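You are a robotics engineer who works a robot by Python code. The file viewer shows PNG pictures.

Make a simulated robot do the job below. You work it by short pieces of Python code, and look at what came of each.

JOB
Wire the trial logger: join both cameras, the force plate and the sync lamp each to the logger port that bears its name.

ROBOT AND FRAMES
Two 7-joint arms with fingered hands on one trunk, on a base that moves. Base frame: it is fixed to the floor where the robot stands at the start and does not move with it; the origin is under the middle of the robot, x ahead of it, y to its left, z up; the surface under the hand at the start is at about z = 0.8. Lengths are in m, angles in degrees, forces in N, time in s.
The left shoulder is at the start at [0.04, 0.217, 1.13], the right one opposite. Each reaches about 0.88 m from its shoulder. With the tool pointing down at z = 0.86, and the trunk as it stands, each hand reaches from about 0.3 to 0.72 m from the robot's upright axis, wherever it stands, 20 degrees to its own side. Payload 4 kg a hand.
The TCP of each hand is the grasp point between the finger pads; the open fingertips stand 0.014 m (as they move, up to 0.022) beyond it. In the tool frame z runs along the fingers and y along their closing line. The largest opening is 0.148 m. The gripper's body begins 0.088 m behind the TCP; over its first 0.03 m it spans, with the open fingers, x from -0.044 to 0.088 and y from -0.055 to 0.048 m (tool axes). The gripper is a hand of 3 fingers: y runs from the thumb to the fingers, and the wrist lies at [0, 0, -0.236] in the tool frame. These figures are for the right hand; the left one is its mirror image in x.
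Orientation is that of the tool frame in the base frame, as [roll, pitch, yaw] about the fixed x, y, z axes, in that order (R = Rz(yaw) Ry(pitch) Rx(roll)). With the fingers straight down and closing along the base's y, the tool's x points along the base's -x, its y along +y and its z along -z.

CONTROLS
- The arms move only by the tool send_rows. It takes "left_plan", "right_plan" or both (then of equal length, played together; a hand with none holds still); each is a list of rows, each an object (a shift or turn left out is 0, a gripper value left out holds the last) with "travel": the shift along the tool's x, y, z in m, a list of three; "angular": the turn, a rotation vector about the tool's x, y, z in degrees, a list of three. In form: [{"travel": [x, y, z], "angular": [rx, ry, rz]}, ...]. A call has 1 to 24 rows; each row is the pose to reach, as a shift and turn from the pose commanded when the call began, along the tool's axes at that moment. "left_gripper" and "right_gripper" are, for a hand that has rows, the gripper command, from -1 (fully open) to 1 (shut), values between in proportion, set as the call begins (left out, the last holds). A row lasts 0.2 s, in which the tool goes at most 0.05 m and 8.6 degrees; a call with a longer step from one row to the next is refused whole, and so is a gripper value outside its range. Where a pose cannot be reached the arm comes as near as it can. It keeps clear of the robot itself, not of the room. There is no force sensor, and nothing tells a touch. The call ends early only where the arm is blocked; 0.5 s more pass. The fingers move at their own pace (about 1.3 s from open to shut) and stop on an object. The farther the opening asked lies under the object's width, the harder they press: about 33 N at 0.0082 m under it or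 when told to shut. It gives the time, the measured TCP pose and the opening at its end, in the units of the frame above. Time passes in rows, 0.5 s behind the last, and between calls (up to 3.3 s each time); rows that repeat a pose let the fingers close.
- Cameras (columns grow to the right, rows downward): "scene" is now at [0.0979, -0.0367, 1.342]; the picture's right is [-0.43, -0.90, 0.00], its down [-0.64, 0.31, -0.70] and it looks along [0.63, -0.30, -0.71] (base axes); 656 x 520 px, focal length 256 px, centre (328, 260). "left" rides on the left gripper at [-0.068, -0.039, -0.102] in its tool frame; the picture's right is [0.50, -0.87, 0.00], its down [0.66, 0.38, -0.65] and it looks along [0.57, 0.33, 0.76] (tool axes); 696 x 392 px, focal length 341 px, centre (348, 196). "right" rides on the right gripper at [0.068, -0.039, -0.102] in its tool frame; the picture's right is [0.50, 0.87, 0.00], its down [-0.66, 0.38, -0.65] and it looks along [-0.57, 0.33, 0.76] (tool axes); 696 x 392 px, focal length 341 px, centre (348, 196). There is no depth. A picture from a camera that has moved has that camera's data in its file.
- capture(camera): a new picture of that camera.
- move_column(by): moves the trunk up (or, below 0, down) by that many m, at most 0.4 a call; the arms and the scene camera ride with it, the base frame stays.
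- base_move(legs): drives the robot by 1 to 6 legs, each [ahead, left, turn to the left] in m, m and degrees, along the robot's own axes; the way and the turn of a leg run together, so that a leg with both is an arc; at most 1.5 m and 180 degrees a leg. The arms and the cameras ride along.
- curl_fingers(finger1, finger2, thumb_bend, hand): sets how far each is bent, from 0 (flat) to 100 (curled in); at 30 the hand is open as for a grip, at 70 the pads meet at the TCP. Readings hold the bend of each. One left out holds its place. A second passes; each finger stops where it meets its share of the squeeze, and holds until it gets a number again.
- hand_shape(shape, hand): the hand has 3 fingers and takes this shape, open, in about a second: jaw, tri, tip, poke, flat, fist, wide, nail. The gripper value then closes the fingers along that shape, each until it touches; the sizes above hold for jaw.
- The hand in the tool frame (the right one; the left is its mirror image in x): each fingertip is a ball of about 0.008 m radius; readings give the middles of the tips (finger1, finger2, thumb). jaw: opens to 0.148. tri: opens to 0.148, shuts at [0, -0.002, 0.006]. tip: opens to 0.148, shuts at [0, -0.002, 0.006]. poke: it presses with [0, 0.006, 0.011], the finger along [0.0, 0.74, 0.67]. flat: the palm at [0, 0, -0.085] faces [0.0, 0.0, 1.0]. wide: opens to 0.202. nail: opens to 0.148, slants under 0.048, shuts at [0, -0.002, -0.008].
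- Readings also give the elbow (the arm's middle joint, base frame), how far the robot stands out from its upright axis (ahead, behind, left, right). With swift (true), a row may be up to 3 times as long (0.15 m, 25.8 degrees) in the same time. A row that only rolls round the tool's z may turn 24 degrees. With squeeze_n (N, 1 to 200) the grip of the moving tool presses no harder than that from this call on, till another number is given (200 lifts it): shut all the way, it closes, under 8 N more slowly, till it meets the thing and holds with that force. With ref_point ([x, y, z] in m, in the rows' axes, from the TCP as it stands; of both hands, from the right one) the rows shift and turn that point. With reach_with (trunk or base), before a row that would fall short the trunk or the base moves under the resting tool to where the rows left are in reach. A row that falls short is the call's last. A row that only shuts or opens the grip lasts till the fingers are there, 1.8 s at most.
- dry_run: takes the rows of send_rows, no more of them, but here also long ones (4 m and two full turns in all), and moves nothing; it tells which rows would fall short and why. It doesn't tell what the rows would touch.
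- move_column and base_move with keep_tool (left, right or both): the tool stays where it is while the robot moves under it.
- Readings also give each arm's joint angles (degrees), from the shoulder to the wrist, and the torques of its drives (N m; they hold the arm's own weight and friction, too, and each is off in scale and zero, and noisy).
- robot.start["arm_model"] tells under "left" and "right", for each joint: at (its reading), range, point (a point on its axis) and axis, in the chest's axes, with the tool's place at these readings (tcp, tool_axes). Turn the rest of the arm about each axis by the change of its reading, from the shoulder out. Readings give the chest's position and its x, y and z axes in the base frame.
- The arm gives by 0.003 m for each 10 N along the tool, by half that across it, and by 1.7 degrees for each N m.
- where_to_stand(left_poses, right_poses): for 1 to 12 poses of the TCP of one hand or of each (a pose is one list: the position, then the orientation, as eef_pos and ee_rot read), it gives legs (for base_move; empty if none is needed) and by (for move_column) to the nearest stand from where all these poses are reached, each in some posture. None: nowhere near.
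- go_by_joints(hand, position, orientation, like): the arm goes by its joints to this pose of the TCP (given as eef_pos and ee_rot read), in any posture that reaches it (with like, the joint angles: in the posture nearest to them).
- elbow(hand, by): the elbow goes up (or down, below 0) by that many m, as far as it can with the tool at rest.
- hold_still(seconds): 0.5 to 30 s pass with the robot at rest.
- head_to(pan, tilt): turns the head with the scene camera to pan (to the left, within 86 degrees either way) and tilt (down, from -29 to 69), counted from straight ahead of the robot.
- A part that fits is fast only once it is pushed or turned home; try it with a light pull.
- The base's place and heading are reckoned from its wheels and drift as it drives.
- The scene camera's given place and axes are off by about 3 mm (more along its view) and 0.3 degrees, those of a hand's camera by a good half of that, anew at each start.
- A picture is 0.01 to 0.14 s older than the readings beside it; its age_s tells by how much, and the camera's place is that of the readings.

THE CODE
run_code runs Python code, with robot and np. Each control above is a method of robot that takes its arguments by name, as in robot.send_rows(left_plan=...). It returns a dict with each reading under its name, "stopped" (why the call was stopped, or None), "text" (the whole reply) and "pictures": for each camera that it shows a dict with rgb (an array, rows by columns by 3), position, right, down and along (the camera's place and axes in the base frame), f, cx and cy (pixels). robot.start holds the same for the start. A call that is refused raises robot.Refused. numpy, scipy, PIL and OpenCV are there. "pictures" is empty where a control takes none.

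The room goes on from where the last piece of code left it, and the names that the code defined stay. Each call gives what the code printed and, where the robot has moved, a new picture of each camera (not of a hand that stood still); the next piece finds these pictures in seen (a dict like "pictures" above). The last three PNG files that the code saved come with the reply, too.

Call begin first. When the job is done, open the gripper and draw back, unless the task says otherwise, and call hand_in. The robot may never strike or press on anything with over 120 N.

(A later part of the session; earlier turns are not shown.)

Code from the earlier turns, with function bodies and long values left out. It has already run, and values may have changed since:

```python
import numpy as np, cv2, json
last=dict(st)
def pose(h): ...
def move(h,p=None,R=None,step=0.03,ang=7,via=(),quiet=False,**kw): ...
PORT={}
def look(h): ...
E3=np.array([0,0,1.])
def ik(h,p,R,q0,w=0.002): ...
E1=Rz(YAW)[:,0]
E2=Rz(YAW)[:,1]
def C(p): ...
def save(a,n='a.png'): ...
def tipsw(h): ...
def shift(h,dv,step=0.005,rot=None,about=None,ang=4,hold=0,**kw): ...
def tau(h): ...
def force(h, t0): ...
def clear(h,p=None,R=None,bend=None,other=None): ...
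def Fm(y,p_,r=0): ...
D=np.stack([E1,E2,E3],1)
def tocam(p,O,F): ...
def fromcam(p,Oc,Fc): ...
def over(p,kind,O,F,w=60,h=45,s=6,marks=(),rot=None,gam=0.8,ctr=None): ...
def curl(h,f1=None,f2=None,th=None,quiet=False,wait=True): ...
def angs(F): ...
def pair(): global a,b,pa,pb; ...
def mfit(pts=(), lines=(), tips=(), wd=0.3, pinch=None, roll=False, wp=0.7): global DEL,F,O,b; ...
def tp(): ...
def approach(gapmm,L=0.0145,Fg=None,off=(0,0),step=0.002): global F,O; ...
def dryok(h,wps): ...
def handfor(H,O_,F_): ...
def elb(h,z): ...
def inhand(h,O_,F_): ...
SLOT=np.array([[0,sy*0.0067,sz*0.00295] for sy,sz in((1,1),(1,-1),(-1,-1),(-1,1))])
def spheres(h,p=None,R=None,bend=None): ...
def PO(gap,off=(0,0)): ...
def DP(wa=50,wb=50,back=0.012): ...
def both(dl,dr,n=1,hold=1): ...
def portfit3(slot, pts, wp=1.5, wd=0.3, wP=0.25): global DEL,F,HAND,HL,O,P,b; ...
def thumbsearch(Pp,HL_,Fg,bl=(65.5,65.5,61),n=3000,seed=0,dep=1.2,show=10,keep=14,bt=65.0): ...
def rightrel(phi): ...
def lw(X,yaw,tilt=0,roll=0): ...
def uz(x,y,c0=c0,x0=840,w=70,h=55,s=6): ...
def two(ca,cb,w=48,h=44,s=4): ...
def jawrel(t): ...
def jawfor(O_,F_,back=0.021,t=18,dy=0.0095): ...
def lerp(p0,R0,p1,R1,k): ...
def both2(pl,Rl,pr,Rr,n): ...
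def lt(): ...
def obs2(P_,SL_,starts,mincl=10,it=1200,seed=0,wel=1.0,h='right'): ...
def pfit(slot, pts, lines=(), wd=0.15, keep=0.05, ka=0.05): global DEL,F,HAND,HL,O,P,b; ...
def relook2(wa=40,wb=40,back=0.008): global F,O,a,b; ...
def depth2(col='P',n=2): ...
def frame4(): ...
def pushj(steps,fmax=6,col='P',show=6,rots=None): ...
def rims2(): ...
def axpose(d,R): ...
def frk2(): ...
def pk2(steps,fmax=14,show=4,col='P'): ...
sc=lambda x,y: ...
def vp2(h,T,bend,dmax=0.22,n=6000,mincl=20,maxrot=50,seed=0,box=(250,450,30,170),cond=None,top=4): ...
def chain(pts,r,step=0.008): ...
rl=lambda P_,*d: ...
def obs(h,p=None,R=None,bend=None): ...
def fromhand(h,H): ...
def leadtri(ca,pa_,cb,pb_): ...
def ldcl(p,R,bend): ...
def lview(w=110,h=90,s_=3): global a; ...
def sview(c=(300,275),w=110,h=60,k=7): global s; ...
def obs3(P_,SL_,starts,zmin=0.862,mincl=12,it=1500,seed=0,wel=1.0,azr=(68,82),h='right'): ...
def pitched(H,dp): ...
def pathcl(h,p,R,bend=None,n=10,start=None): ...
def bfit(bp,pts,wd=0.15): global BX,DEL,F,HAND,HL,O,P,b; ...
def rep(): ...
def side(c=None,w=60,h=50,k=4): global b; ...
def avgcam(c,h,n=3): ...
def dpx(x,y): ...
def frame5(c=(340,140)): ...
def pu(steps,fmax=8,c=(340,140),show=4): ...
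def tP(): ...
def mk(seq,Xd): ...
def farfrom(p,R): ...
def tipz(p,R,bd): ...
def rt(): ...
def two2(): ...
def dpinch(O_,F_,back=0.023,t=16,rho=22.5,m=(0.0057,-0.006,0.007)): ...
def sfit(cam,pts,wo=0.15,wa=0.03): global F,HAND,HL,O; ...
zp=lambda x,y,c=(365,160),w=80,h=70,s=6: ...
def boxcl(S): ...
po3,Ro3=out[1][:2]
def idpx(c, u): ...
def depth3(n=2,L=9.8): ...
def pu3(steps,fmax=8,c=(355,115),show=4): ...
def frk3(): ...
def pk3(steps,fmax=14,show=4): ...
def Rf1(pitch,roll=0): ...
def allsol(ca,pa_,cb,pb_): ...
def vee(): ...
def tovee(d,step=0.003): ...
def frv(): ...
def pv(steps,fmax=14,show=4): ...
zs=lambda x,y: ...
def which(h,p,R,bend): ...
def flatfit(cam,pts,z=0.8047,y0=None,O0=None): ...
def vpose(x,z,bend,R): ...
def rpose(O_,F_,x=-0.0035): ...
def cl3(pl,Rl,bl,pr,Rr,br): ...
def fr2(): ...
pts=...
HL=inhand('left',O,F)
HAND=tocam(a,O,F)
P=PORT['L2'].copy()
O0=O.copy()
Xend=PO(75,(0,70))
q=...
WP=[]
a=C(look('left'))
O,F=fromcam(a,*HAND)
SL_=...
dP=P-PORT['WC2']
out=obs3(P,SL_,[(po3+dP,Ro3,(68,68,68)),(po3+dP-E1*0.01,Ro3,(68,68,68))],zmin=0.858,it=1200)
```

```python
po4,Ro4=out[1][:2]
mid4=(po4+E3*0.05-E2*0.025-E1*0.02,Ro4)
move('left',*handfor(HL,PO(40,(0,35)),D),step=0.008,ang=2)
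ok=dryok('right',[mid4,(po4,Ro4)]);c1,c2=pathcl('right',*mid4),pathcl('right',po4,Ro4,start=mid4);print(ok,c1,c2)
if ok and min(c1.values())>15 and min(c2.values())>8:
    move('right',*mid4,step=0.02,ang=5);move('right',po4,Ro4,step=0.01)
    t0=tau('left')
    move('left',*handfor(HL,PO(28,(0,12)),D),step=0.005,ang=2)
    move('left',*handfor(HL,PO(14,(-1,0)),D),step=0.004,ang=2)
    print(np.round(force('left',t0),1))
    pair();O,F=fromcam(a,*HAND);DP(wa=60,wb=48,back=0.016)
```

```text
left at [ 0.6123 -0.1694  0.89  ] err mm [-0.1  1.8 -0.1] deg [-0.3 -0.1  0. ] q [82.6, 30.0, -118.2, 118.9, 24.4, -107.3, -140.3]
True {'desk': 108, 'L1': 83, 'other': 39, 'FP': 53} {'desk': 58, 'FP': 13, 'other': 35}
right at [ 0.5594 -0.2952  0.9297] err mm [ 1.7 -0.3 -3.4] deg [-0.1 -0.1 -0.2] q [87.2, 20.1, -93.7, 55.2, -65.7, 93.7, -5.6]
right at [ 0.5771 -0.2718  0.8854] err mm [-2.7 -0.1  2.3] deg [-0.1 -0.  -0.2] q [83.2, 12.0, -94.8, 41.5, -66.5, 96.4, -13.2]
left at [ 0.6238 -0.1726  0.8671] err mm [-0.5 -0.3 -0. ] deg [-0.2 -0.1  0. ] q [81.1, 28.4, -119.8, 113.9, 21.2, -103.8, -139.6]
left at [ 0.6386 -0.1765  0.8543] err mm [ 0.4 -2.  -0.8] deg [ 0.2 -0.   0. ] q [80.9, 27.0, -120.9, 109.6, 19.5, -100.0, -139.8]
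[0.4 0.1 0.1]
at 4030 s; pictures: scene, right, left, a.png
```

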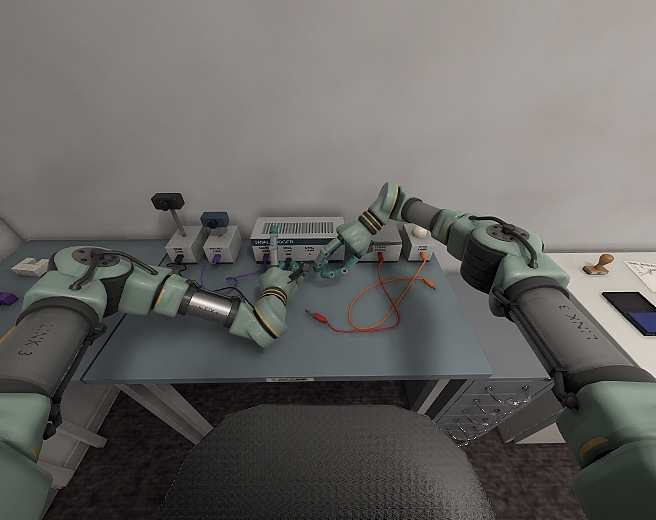

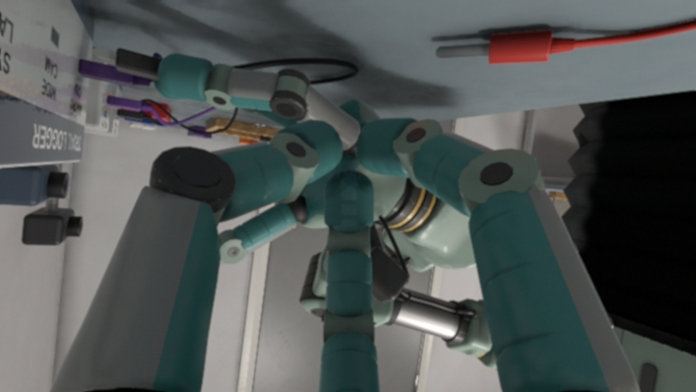

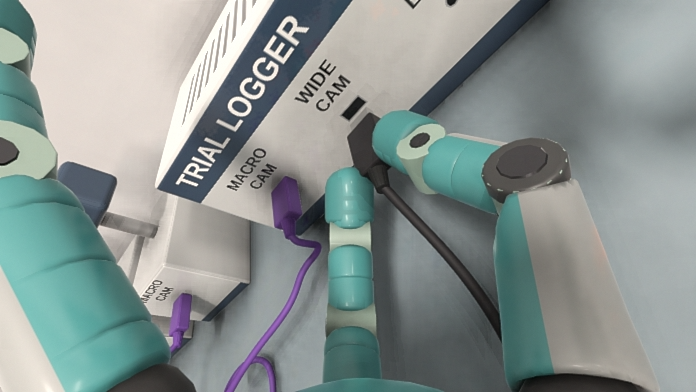

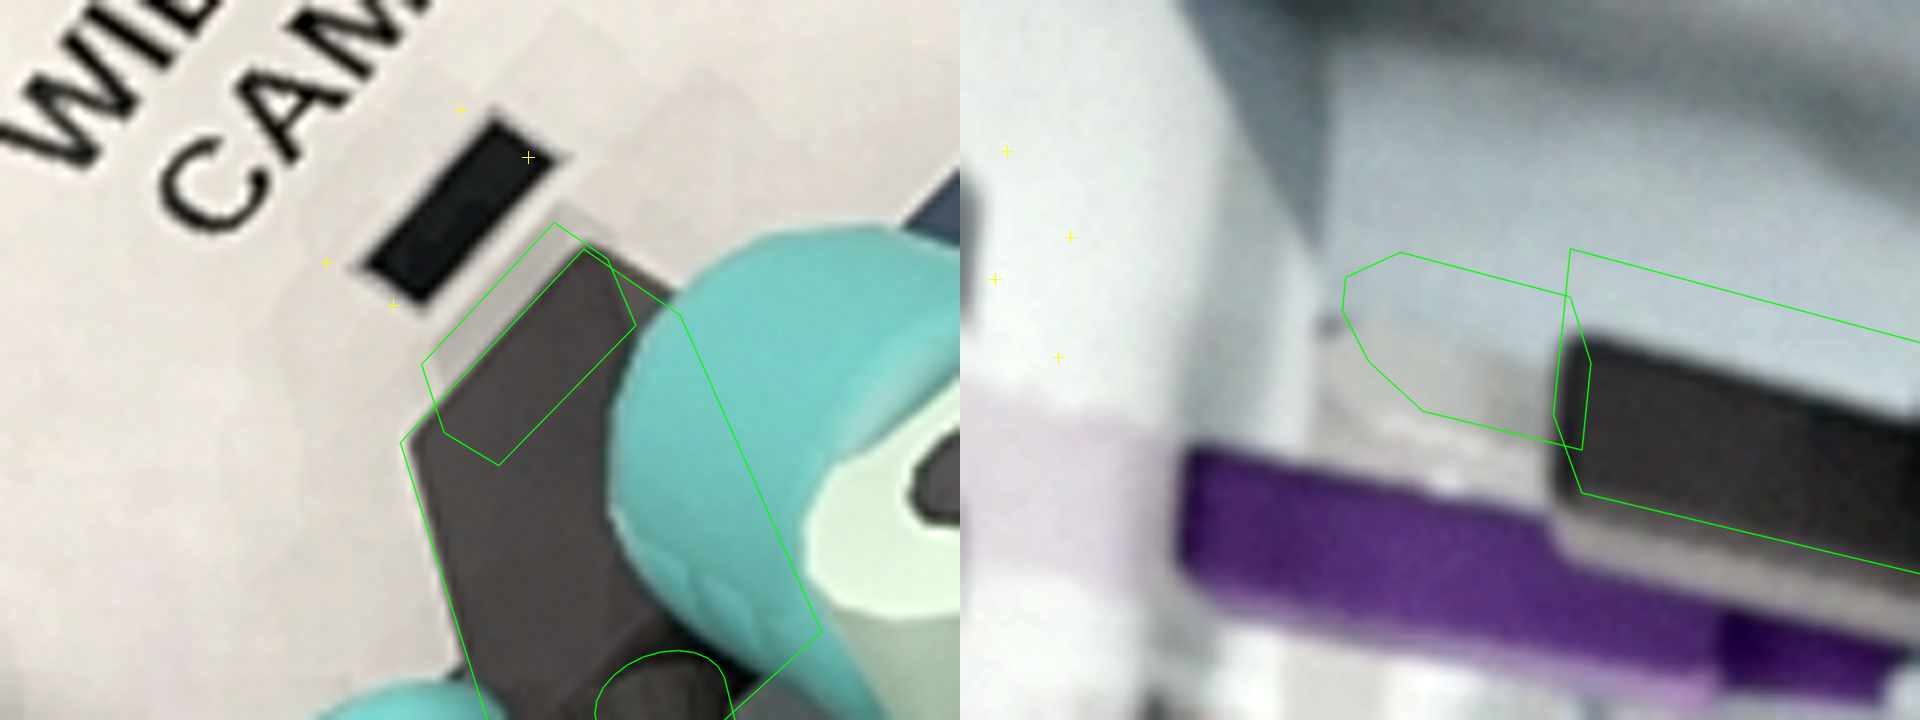

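```python
DP(wa=60,wb=60,back=0.012)
```

```text
at 4030 s; pictures: a.png
```

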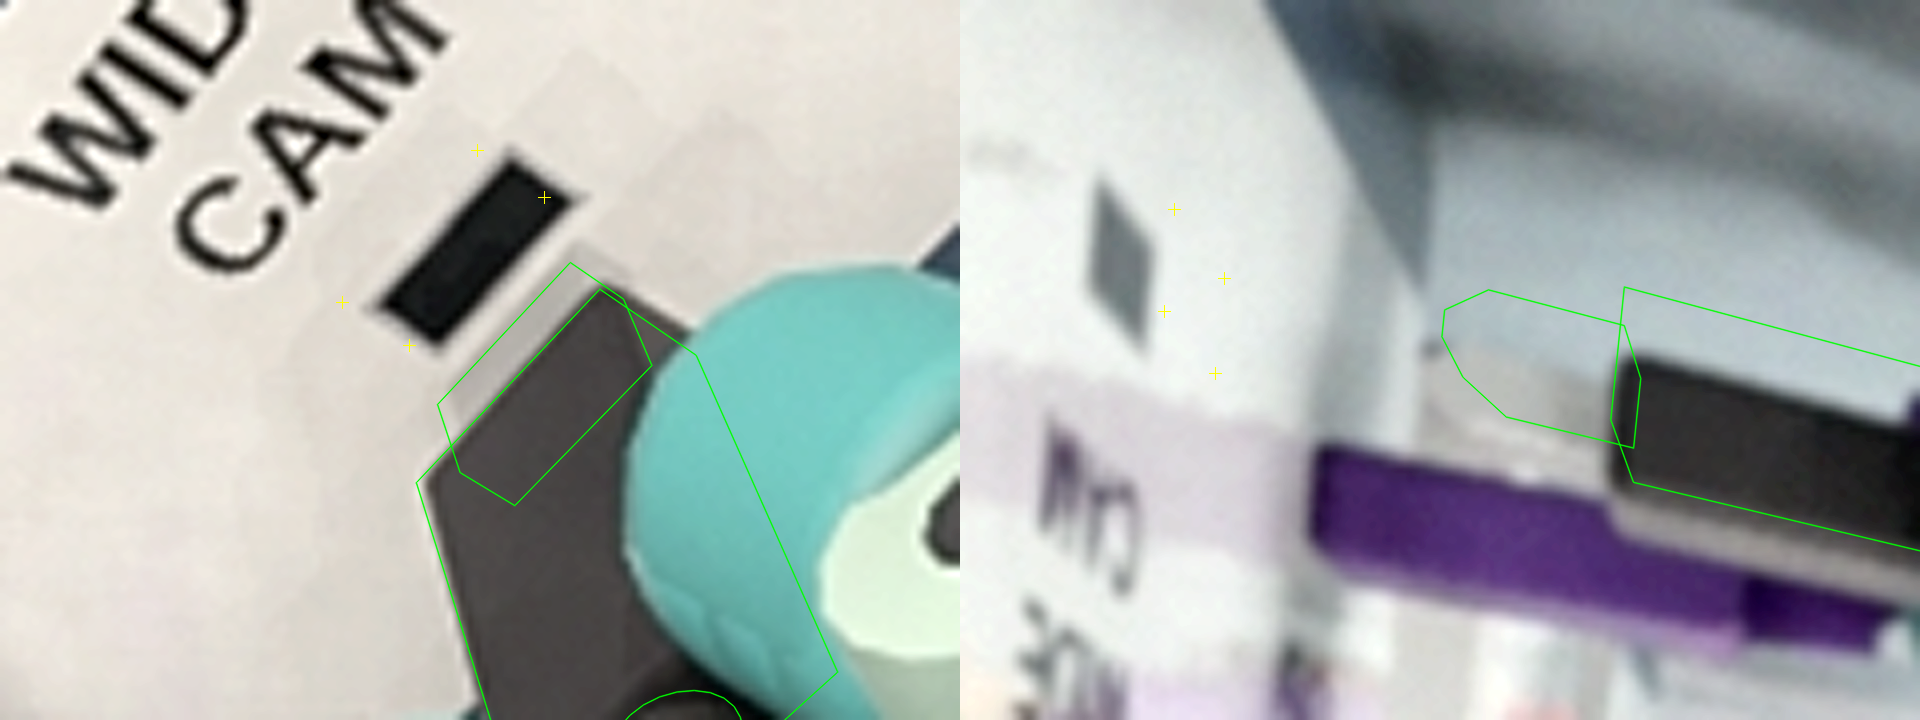

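```python
slot=[(511,150,(-1,1)),(582,199,(-1,-1)),(437,352,(1,-1)),(371,306,(1,1)),(1098,175,(-1,-1)),(1089,280,(-1,1)),(1156,245,(1,-1)),(1146,352,(1,1))]
pts=[(603,283,(0,-7.6,3.6)),(422,485,(0,7.6,3.6)),(577,243,(9.0,-6,2.25),0.5),(1625,352,(0,-7.6,-3.6)),(1608,485,(0,-7.6,3.6)),(1622,537,(0,7.6,3.6),0.7)]
lines=[(1700,372,(0,-7.7,-3.7),(1,0,0)),(1900,424,(0,-7.7,-3.7),(1,0,0)),(1700,558,(0,7.7,3.7),(1,0,0)),(1900,606,(0,7.7,3.7),(1,0,0)),(483,690,(0,7.6,3.6),(1,0,0)),(690,330,(0,-7.6,3.6),(0,0,1))]
pfit(slot,pts,lines,wd=0.1,keep=0.08,ka=0.1)
approach(5,L=0.0098,Fg=D)
relook2(wa=40,wb=40)
print('tip',np.round((O+F[:,0]*0.0098-P)@D*1e3,1),np.round(angs(F),1))
```

```text
res [ 0.2 -0.  -0.  -0.   0.4  0.1 -0.   0.4 -0.1 -0.2 -0.3  0.4  0.   0.5  0.  -0.2  0.6 -0.3 -0.1 -0.7 -0.5 -1.3 -0.2  0.2  0.  -0.7  0.8 -0.   0.1  0.6 -0.5
 -0.3 -0.1  1.1] 
d [-6.9  8.5 -0. ] dP [-6.6 -3.4  1.9] dO [-9.  -4.1  6.3] ypr [-0.1 -0.9 -0.1] tip rel port [-15.   -4.1   4. ]
left tips [[-11.6, 25.0, 111.5], [-19.5, 16.8, -1.5], [-19.7, -11.8, 0.2]]
move [ 9.7  4.1 -4. ] [ 0.1 -0.9  0.1]
tip [-5.5 -0.2  1.3] [-0.2 -0.  -0.1]
at 4033 s; pictures: scene, left, a.png
```

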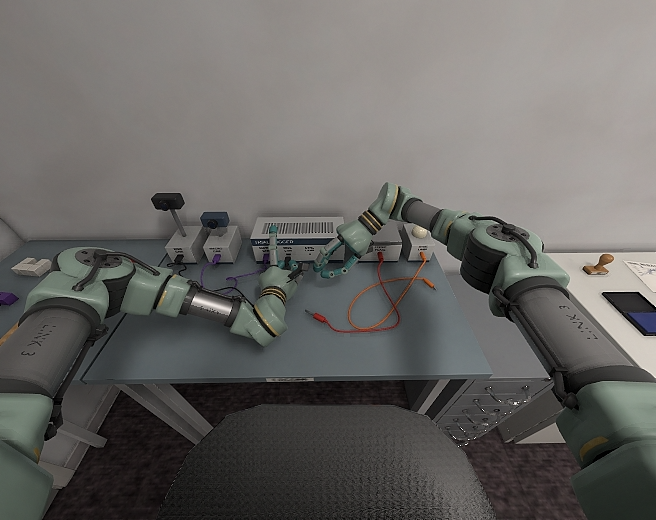

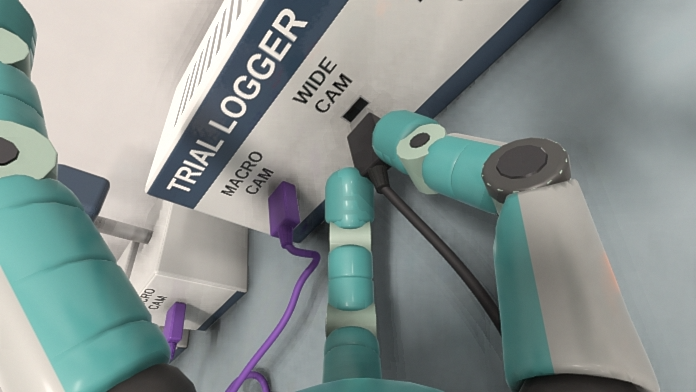

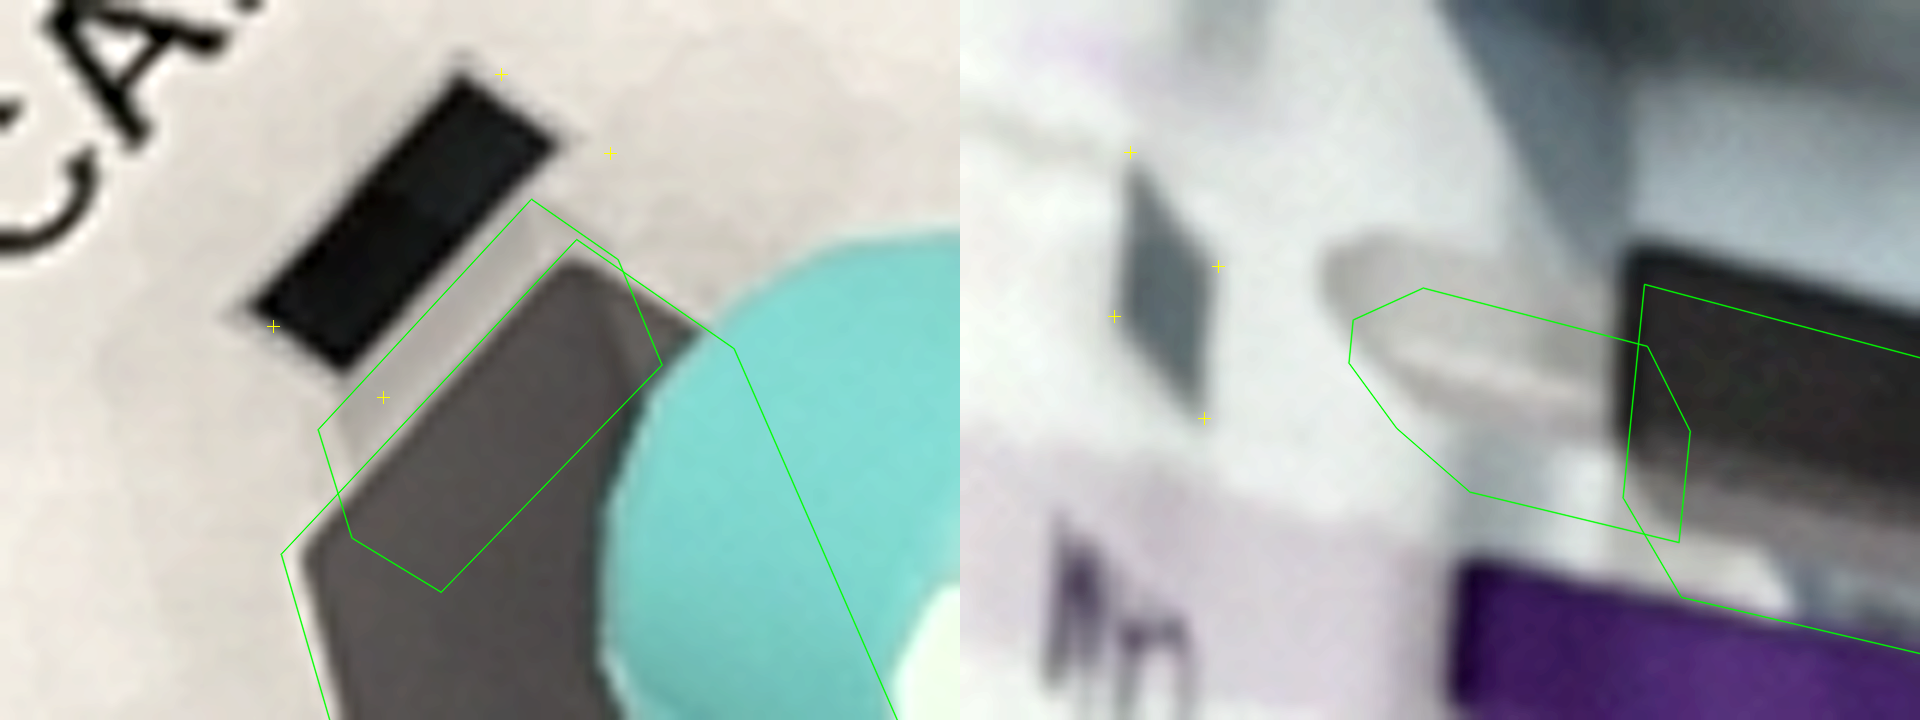

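```python
slot=[(461,66,(-1,1)),(566,145,(-1,-1)),(343,378,(1,-1)),(238,310,(1,1)),(1131,155,(-1,-1)),(1115,316,(-1,1)),(1218,266,(1,-1)),(1203,418,(1,1))]
pts=[(573,253,(0,-7.6,3.6)),(297,553,(0,7.6,3.6)),(1628,236,(0,-7.6,-3.6)),(1612,440,(0,-7.6,3.6)),(1655,520,(0,7.6,3.6),0.5)]
lines=[(1680,246,(0,-7.7,-3.7),(1,0,0)),(1910,309,(0,-7.7,-3.7),(1,0,0)),(1760,552,(0,7.7,3.7),(1,0,0)),(1910,590,(0,7.7,3.7),(1,0,0)),(343,712,(0,7.6,3.6),(1,0,0)),(700,328,(0,-7.6,3.6),(0,0,1))]
pfit(slot,pts,lines,wd=0.2,keep=0.15,ka=0.2)
approach(2.0,L=0.0098,Fg=None)
relook2(wa=40,wb=40)
print('tip',np.round((O+F[:,0]*0.0098-P)@D*1e3,1),np.round(angs(F),1))
```

```text
res [-0.1 -0.4  0.4 -0.4  0.1  0.6 -0.4  0.4 -0.1 -0.2 -0.1  0.1  0.   0.   0.1  0.1  0.  -0.2  0.1 -0.5  0.1  0.2 -0.  -0.6  0.3  0.2  0.3  0.2 -0.  -0.3 -0.3
  0.6] 
d [0.3 1.3 1.5] dP [0.  0.5 1.7] dO [ 0.8  0.1 -0.4] ypr [-1.1  0.4 -1.1] tip rel port [-5.1 -0.7 -0.7]
left tips [[-11.2, 22.7, 111.1], [-19.9, 16.4, -1.9], [-19.7, -12.3, -0.7]]
move [2.8 0.7 0.7] None
tip [-0.8  0.4 -1.2] [-1.1  0.5 -1.1]
at 4034 s; pictures: scene, a.png
```

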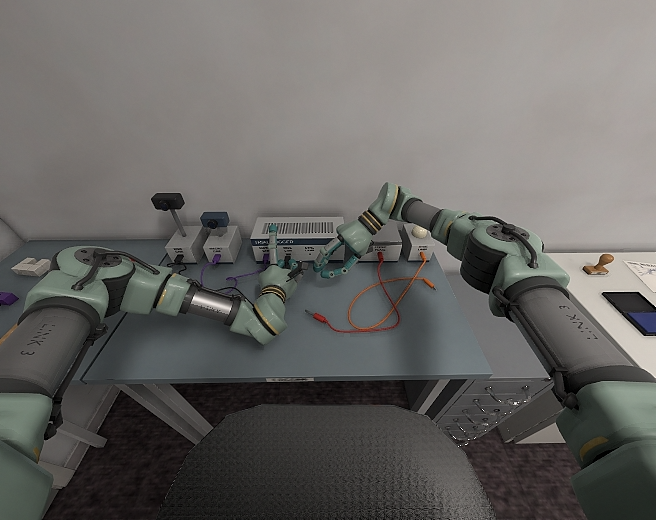

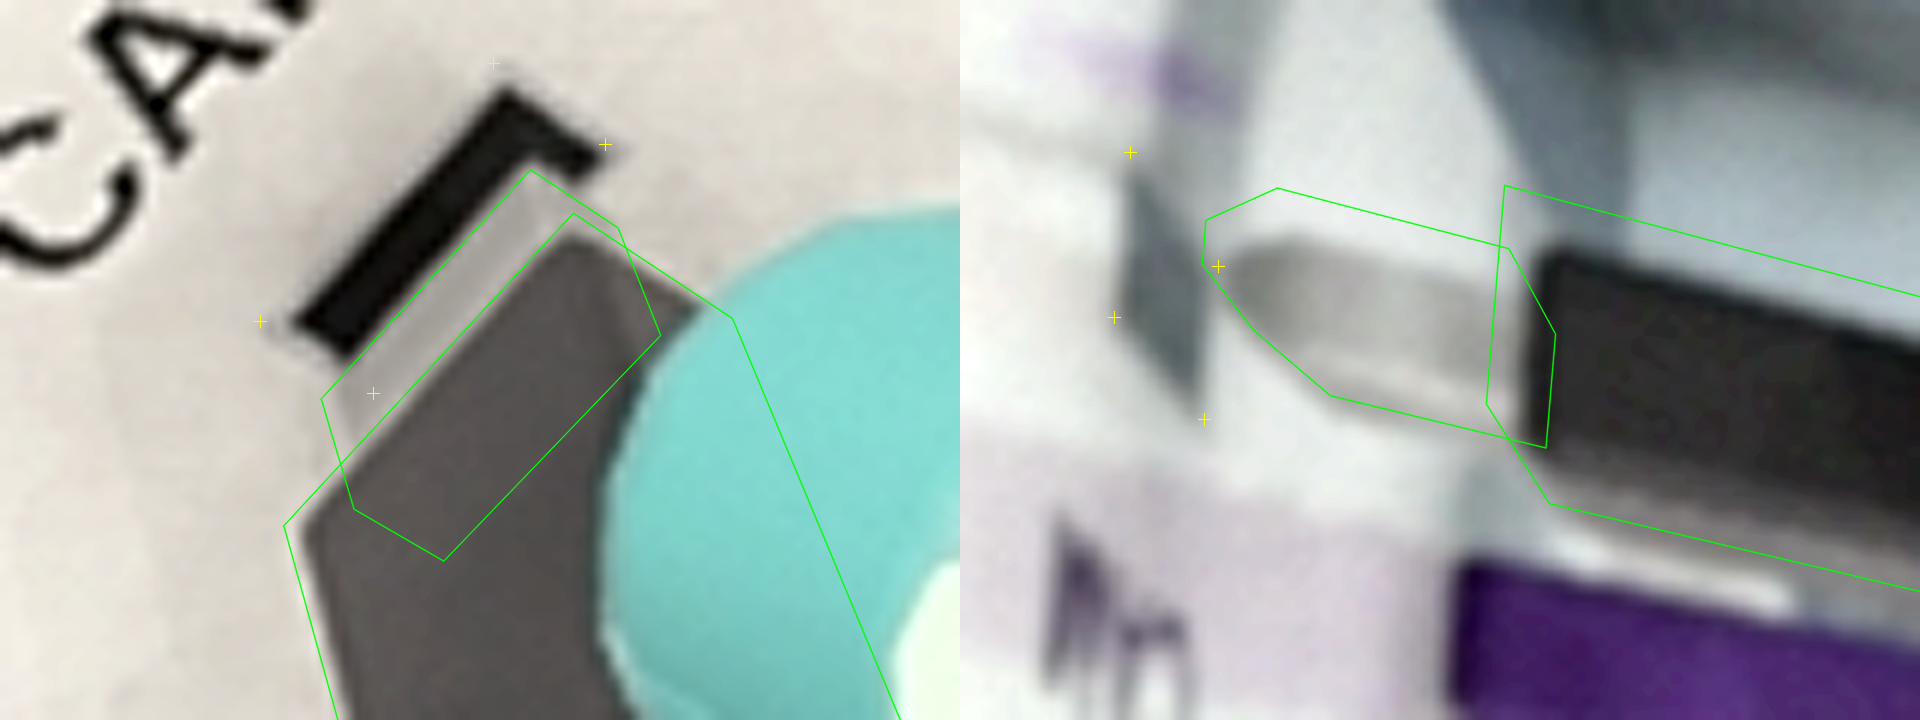

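```python
t0=tau('left');print(depth3())
pu3([(1.2,0.1,0),(1.2,0,0),(1.0,0,0),(1.0,0,0),(1.0,0,0)],fmax=5.2,c=(358,120))
```

```text
-1.8
depth -2.0 F [-2.5  0.3  0.3] [[11.2, 7.9, 6.8], [0.0, -18.5, 7.2]]
depth 0.2 F [-1.7 -0.1  0.1] [[11.2, 7.9, 6.8], [0.0, -18.5, 7.2]]
depth 0.9 F [-1.5  0.   0.2] [[11.2, 7.9, 6.8], [0.0, -18.5, 7.2]]
depth 1.5 F [-3.  -0.   0.1] [[11.2, 7.9, 6.8], [0.0, -18.5, 7.2]]
depth 1.8 F [-4.   0.3  0.3] [[11.2, 7.9, 6.8], [0.0, -18.5, 7.2]]
at 4039 s; pictures: scene, left, a.png
```

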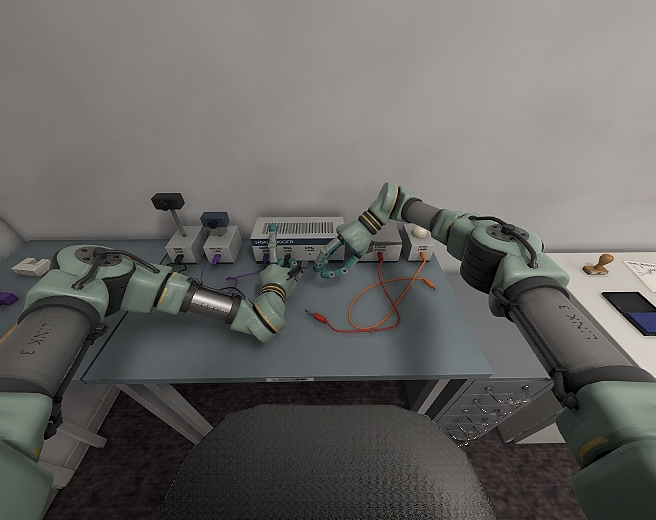

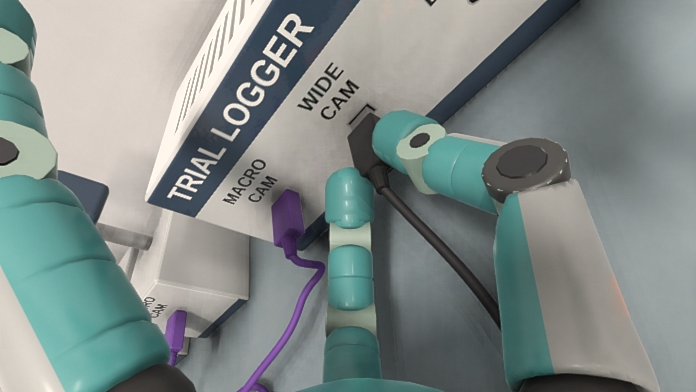

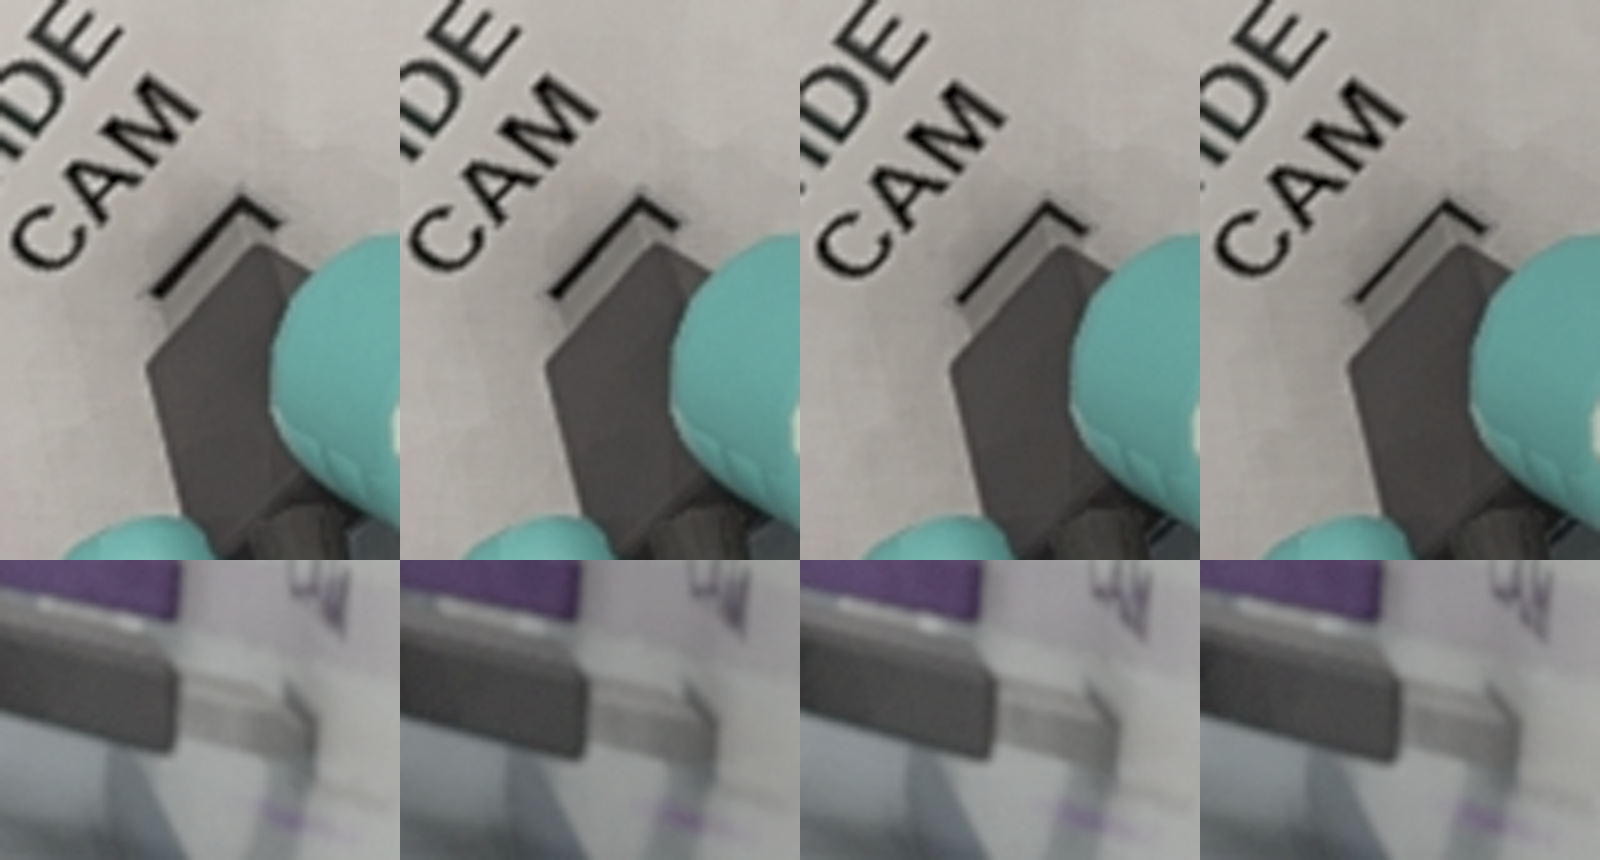

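```python
print(P, pose('left'))
```

```text
[ 0.6878 -0.1811  0.8448] (array([ 0.6557, -0.1717,  0.8507]), array([[-0.1507,  0.1884,  0.9704],
       [ 0.35  ,  0.9283, -0.1259],
       [-0.9245,  0.3207, -0.2059]]))
at 4039 s; pictures: none, as the robot has not moved
```

```python
pu3([(0.9,0,0)]*4,fmax=7.2,c=(358,120))
```

```text
depth 2.7 F [-4.7 -0.4 -0.1] [[11.2, 7.9, 6.8], [0.0, -18.5, 7.2]]
depth 3.3 F [-6.2  0.  -0. ] [[11.2, 7.9, 6.8], [0.0, -18.5, 7.2]]
depth 3.5 F [-6.6 -0.2 -0.2] [[11.2, 7.9, 6.8], [0.0, -18.5, 7.2]]
depth 3.9 F [-8.5 -0.5 -0.2] [[11.2, 7.9, 6.8], [0.0, -18.5, 7.2]]
at 4043 s; pictures: scene, a.png
```

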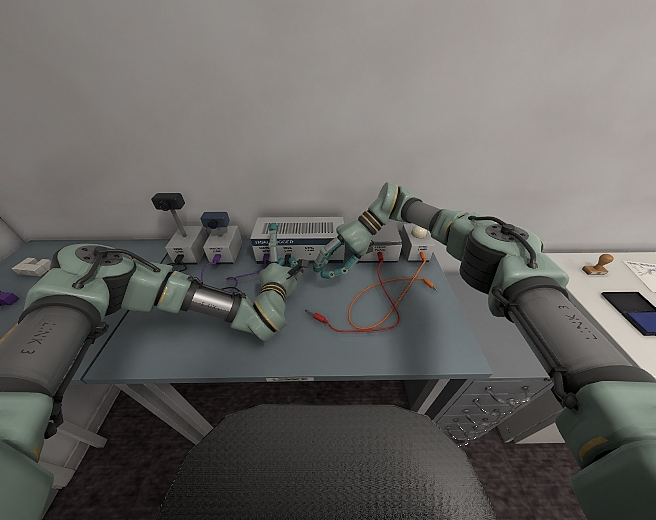

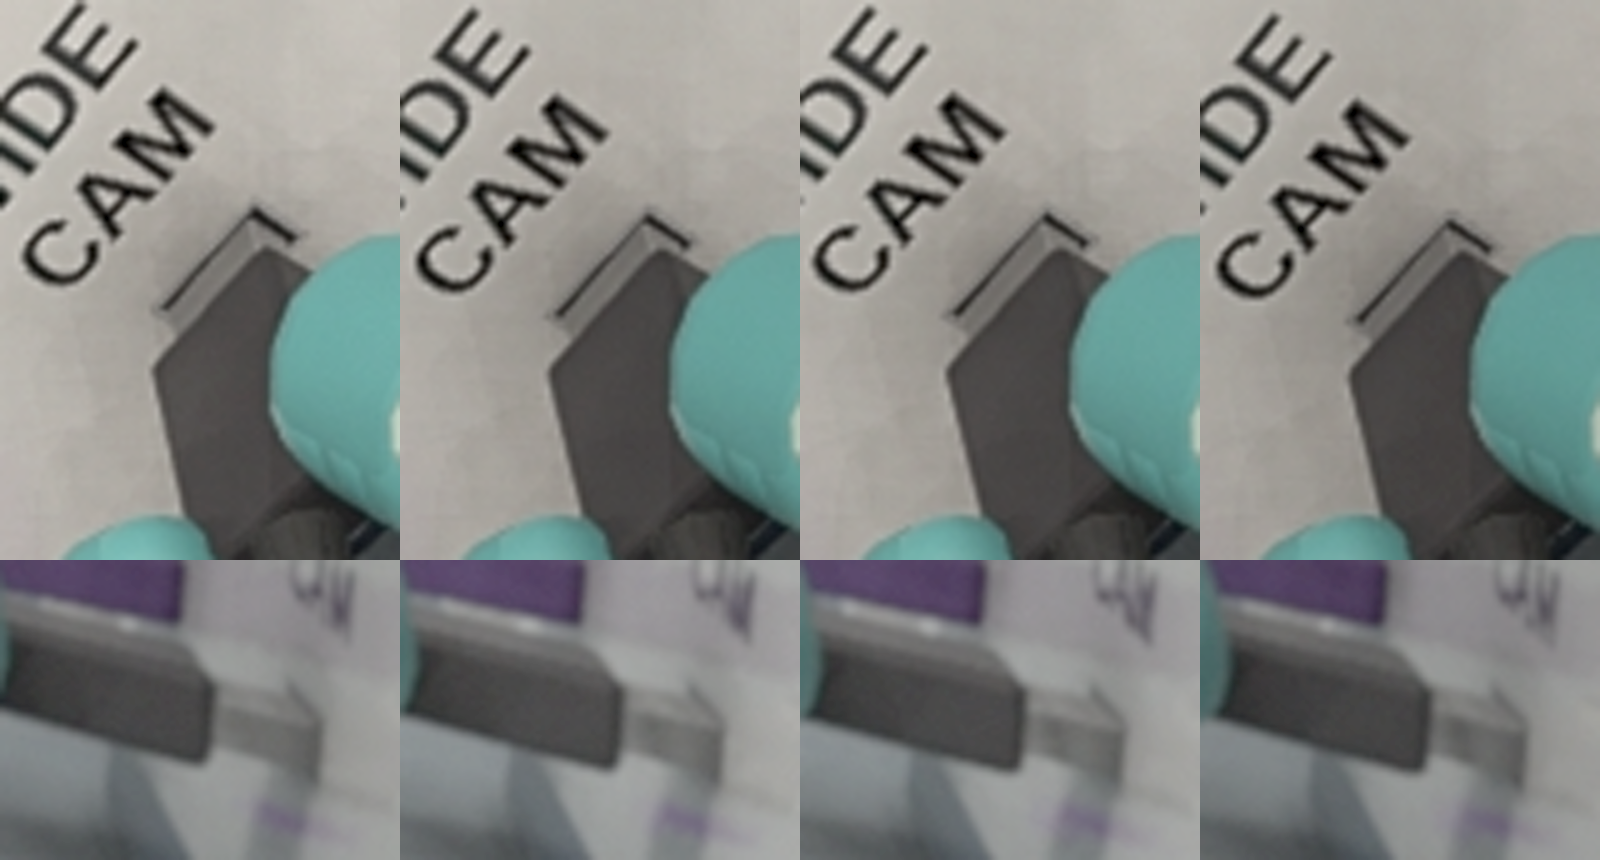

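```python
pu3([(0.8,0,0)]*2,fmax=10.5,c=(358,120))
```

```text
depth 4.8 F [-7.9 -0.4 -0.4] [[9.8, 7.1, 7.2], [0.0, -18.5, 7.2]]
depth 7.8 F [-7.9 -0.5 -0.9] [[9.8, 7.1, 7.2], [0.0, -18.5, 7.2]]
at 4045 s; pictures: scene, a.png
```

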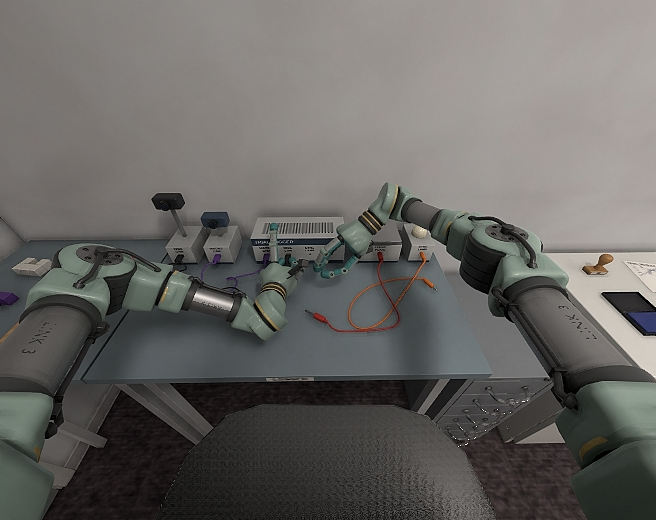

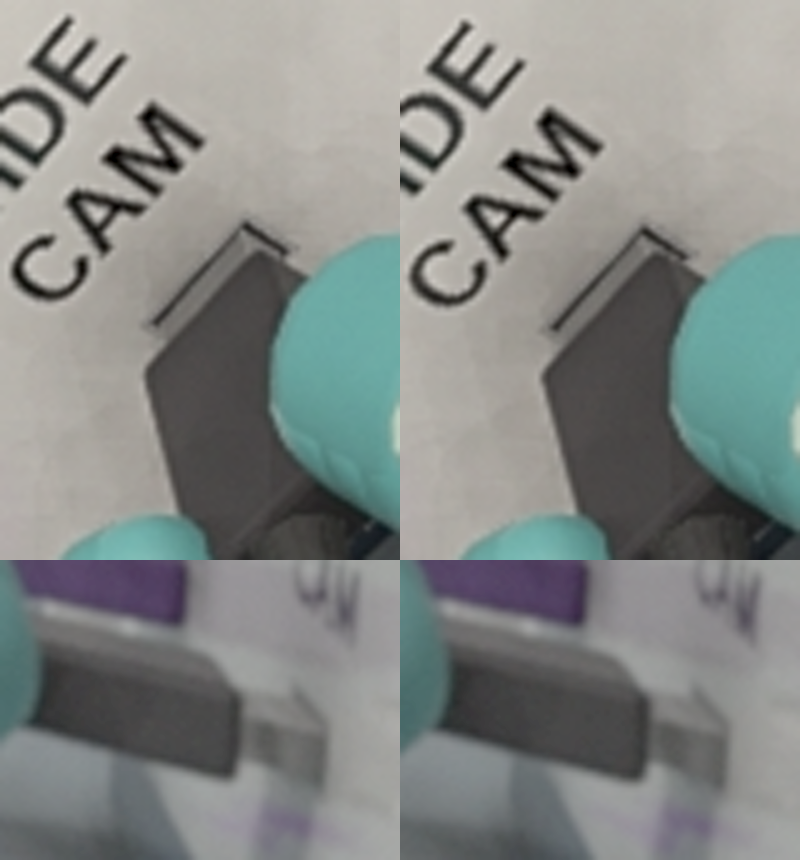

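```python
pu3([(0.8,0,0)]*3,fmax=11,c=(358,120))
```

```text
depth 7.8 F [-10.9   0.4  -0.4] [[9.8, 7.1, 7.2], [0.0, -18.5, 7.2]]
depth 7.7 F [-8.9  0.  -0.3] [[9.8, 7.1, 7.2], [0.0, -18.5, 7.2]]
depth 8.3 F [-7.9  0.6  0.1] [[10.2, 8.6, 6.7], [0.0, -18.5, 7.2]]
at 4048 s; pictures: scene, a.png
```

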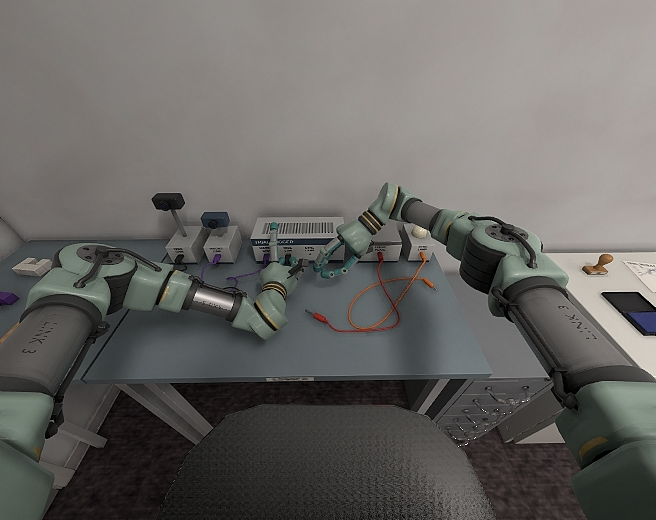

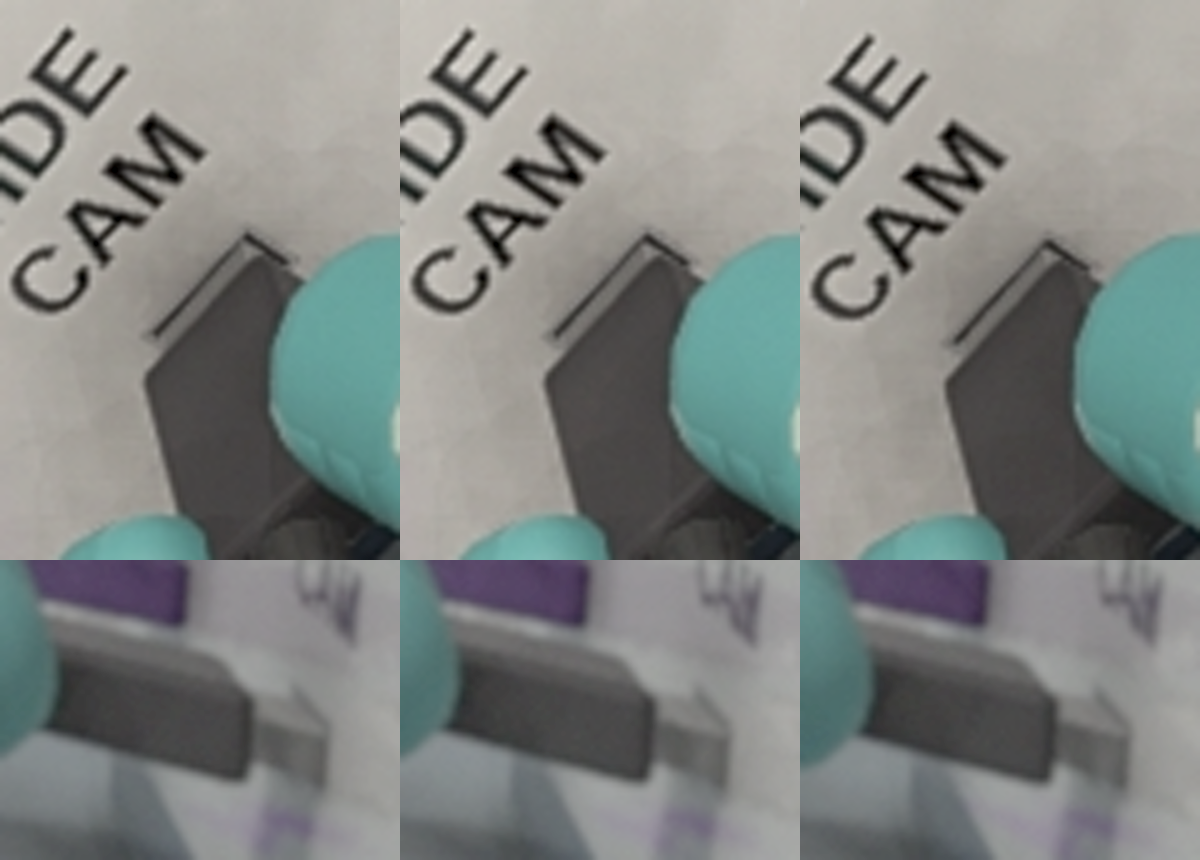

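```python
shift('left',-E1*0.0018,step=0.001,hold=1);print(np.round(force('left',t0),1),last['left_bend'])
print(np.round((tipsw('left')-P)@D*1e3,1))
i0=frame5((358,120))
curl('left',None,66.3,63.3)
i1=frame5((358,120))
curl('left',None,63.5,61)
i2=frame5((358,120))
save(np.hstack([i0,i1,i2]),'a.png')
print(np.round((tipsw('left')-P)@D*1e3,1))
```

```text
[-3.4 -0.4  0.2] [9.0, 67.0, 65.0]
[[-12.3  25.3 110.3]
 [-20.3  14.2  -3.2]
 [-20.8 -12.1  -0.5]]
bend [9.0, 67.0, 62.0] tips [[-91.8, 53.0, -8.9], [13.2, 7.4, 5.7], [-0.1, -21.1, 5.4]]
bend [9.0, 63.0, 61.0] tips [[-91.8, 53.0, -8.9], [18.5, 10.9, 5.9], [-0.1, -25.2, 5.9]]
[[-12.7  26.4 110.4]
 [-22.6  23.2  -8.1]
 [-23.  -17.   -2.5]]
at 4054 s; pictures: scene, left, a.png
```

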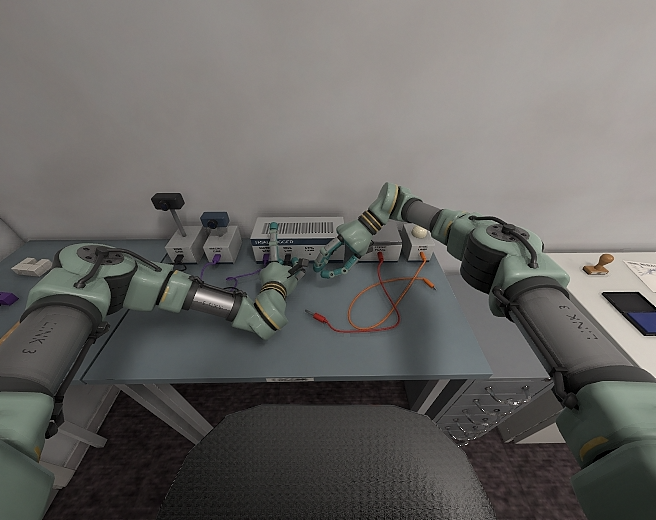

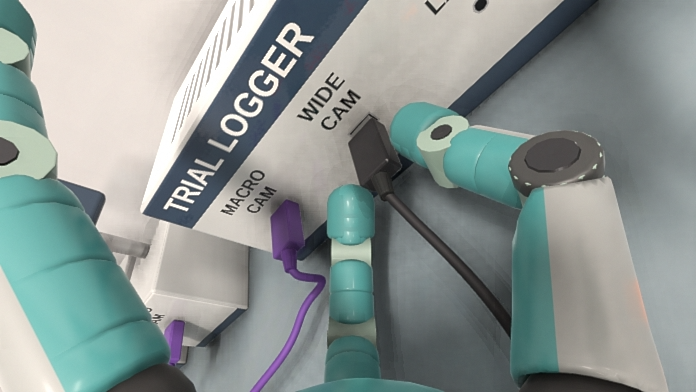

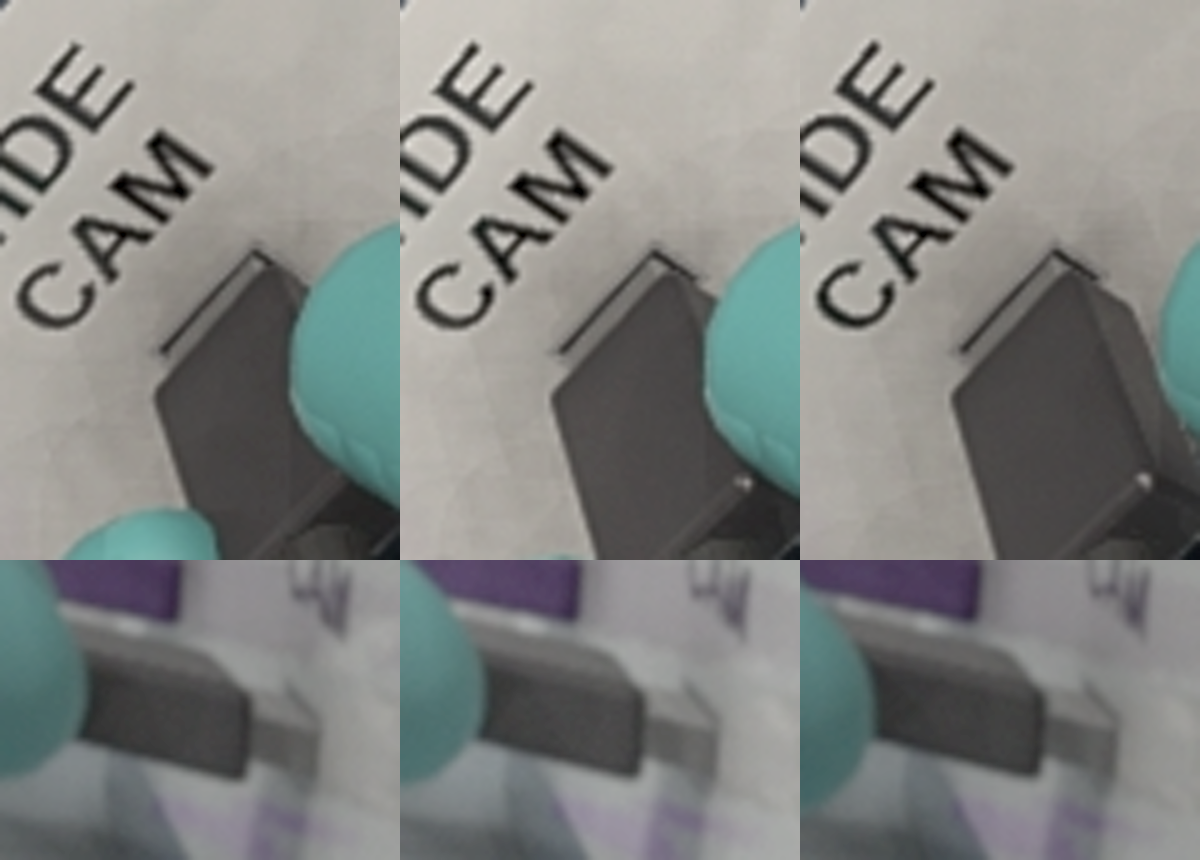

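```python
p0_,R0_=pose('left')
print(np.round((vee()-P)@D*1e3,1))
shift('left',-E1*0.026,step=0.004,hold=1)
Rn=Rf1(19,0)
print(np.degrees(np.linalg.norm(__import__('scipy.spatial.transform',fromlist=['Rotation']).Rotation.from_matrix(Rn@pose('left')[1].T).as_rotvec())))
print(np.round((tipsw('left')-P)@D*1e3,1))
save(frv(),'a.png')
```

```text
[-22.8   3.1  -5.3]
12.676341033148171
[[-37.8  26.  110.5]
 [-47.8  22.8  -8. ]
 [-48.2 -17.4  -2.4]]
at 4057 s; pictures: scene, left, a.png
```

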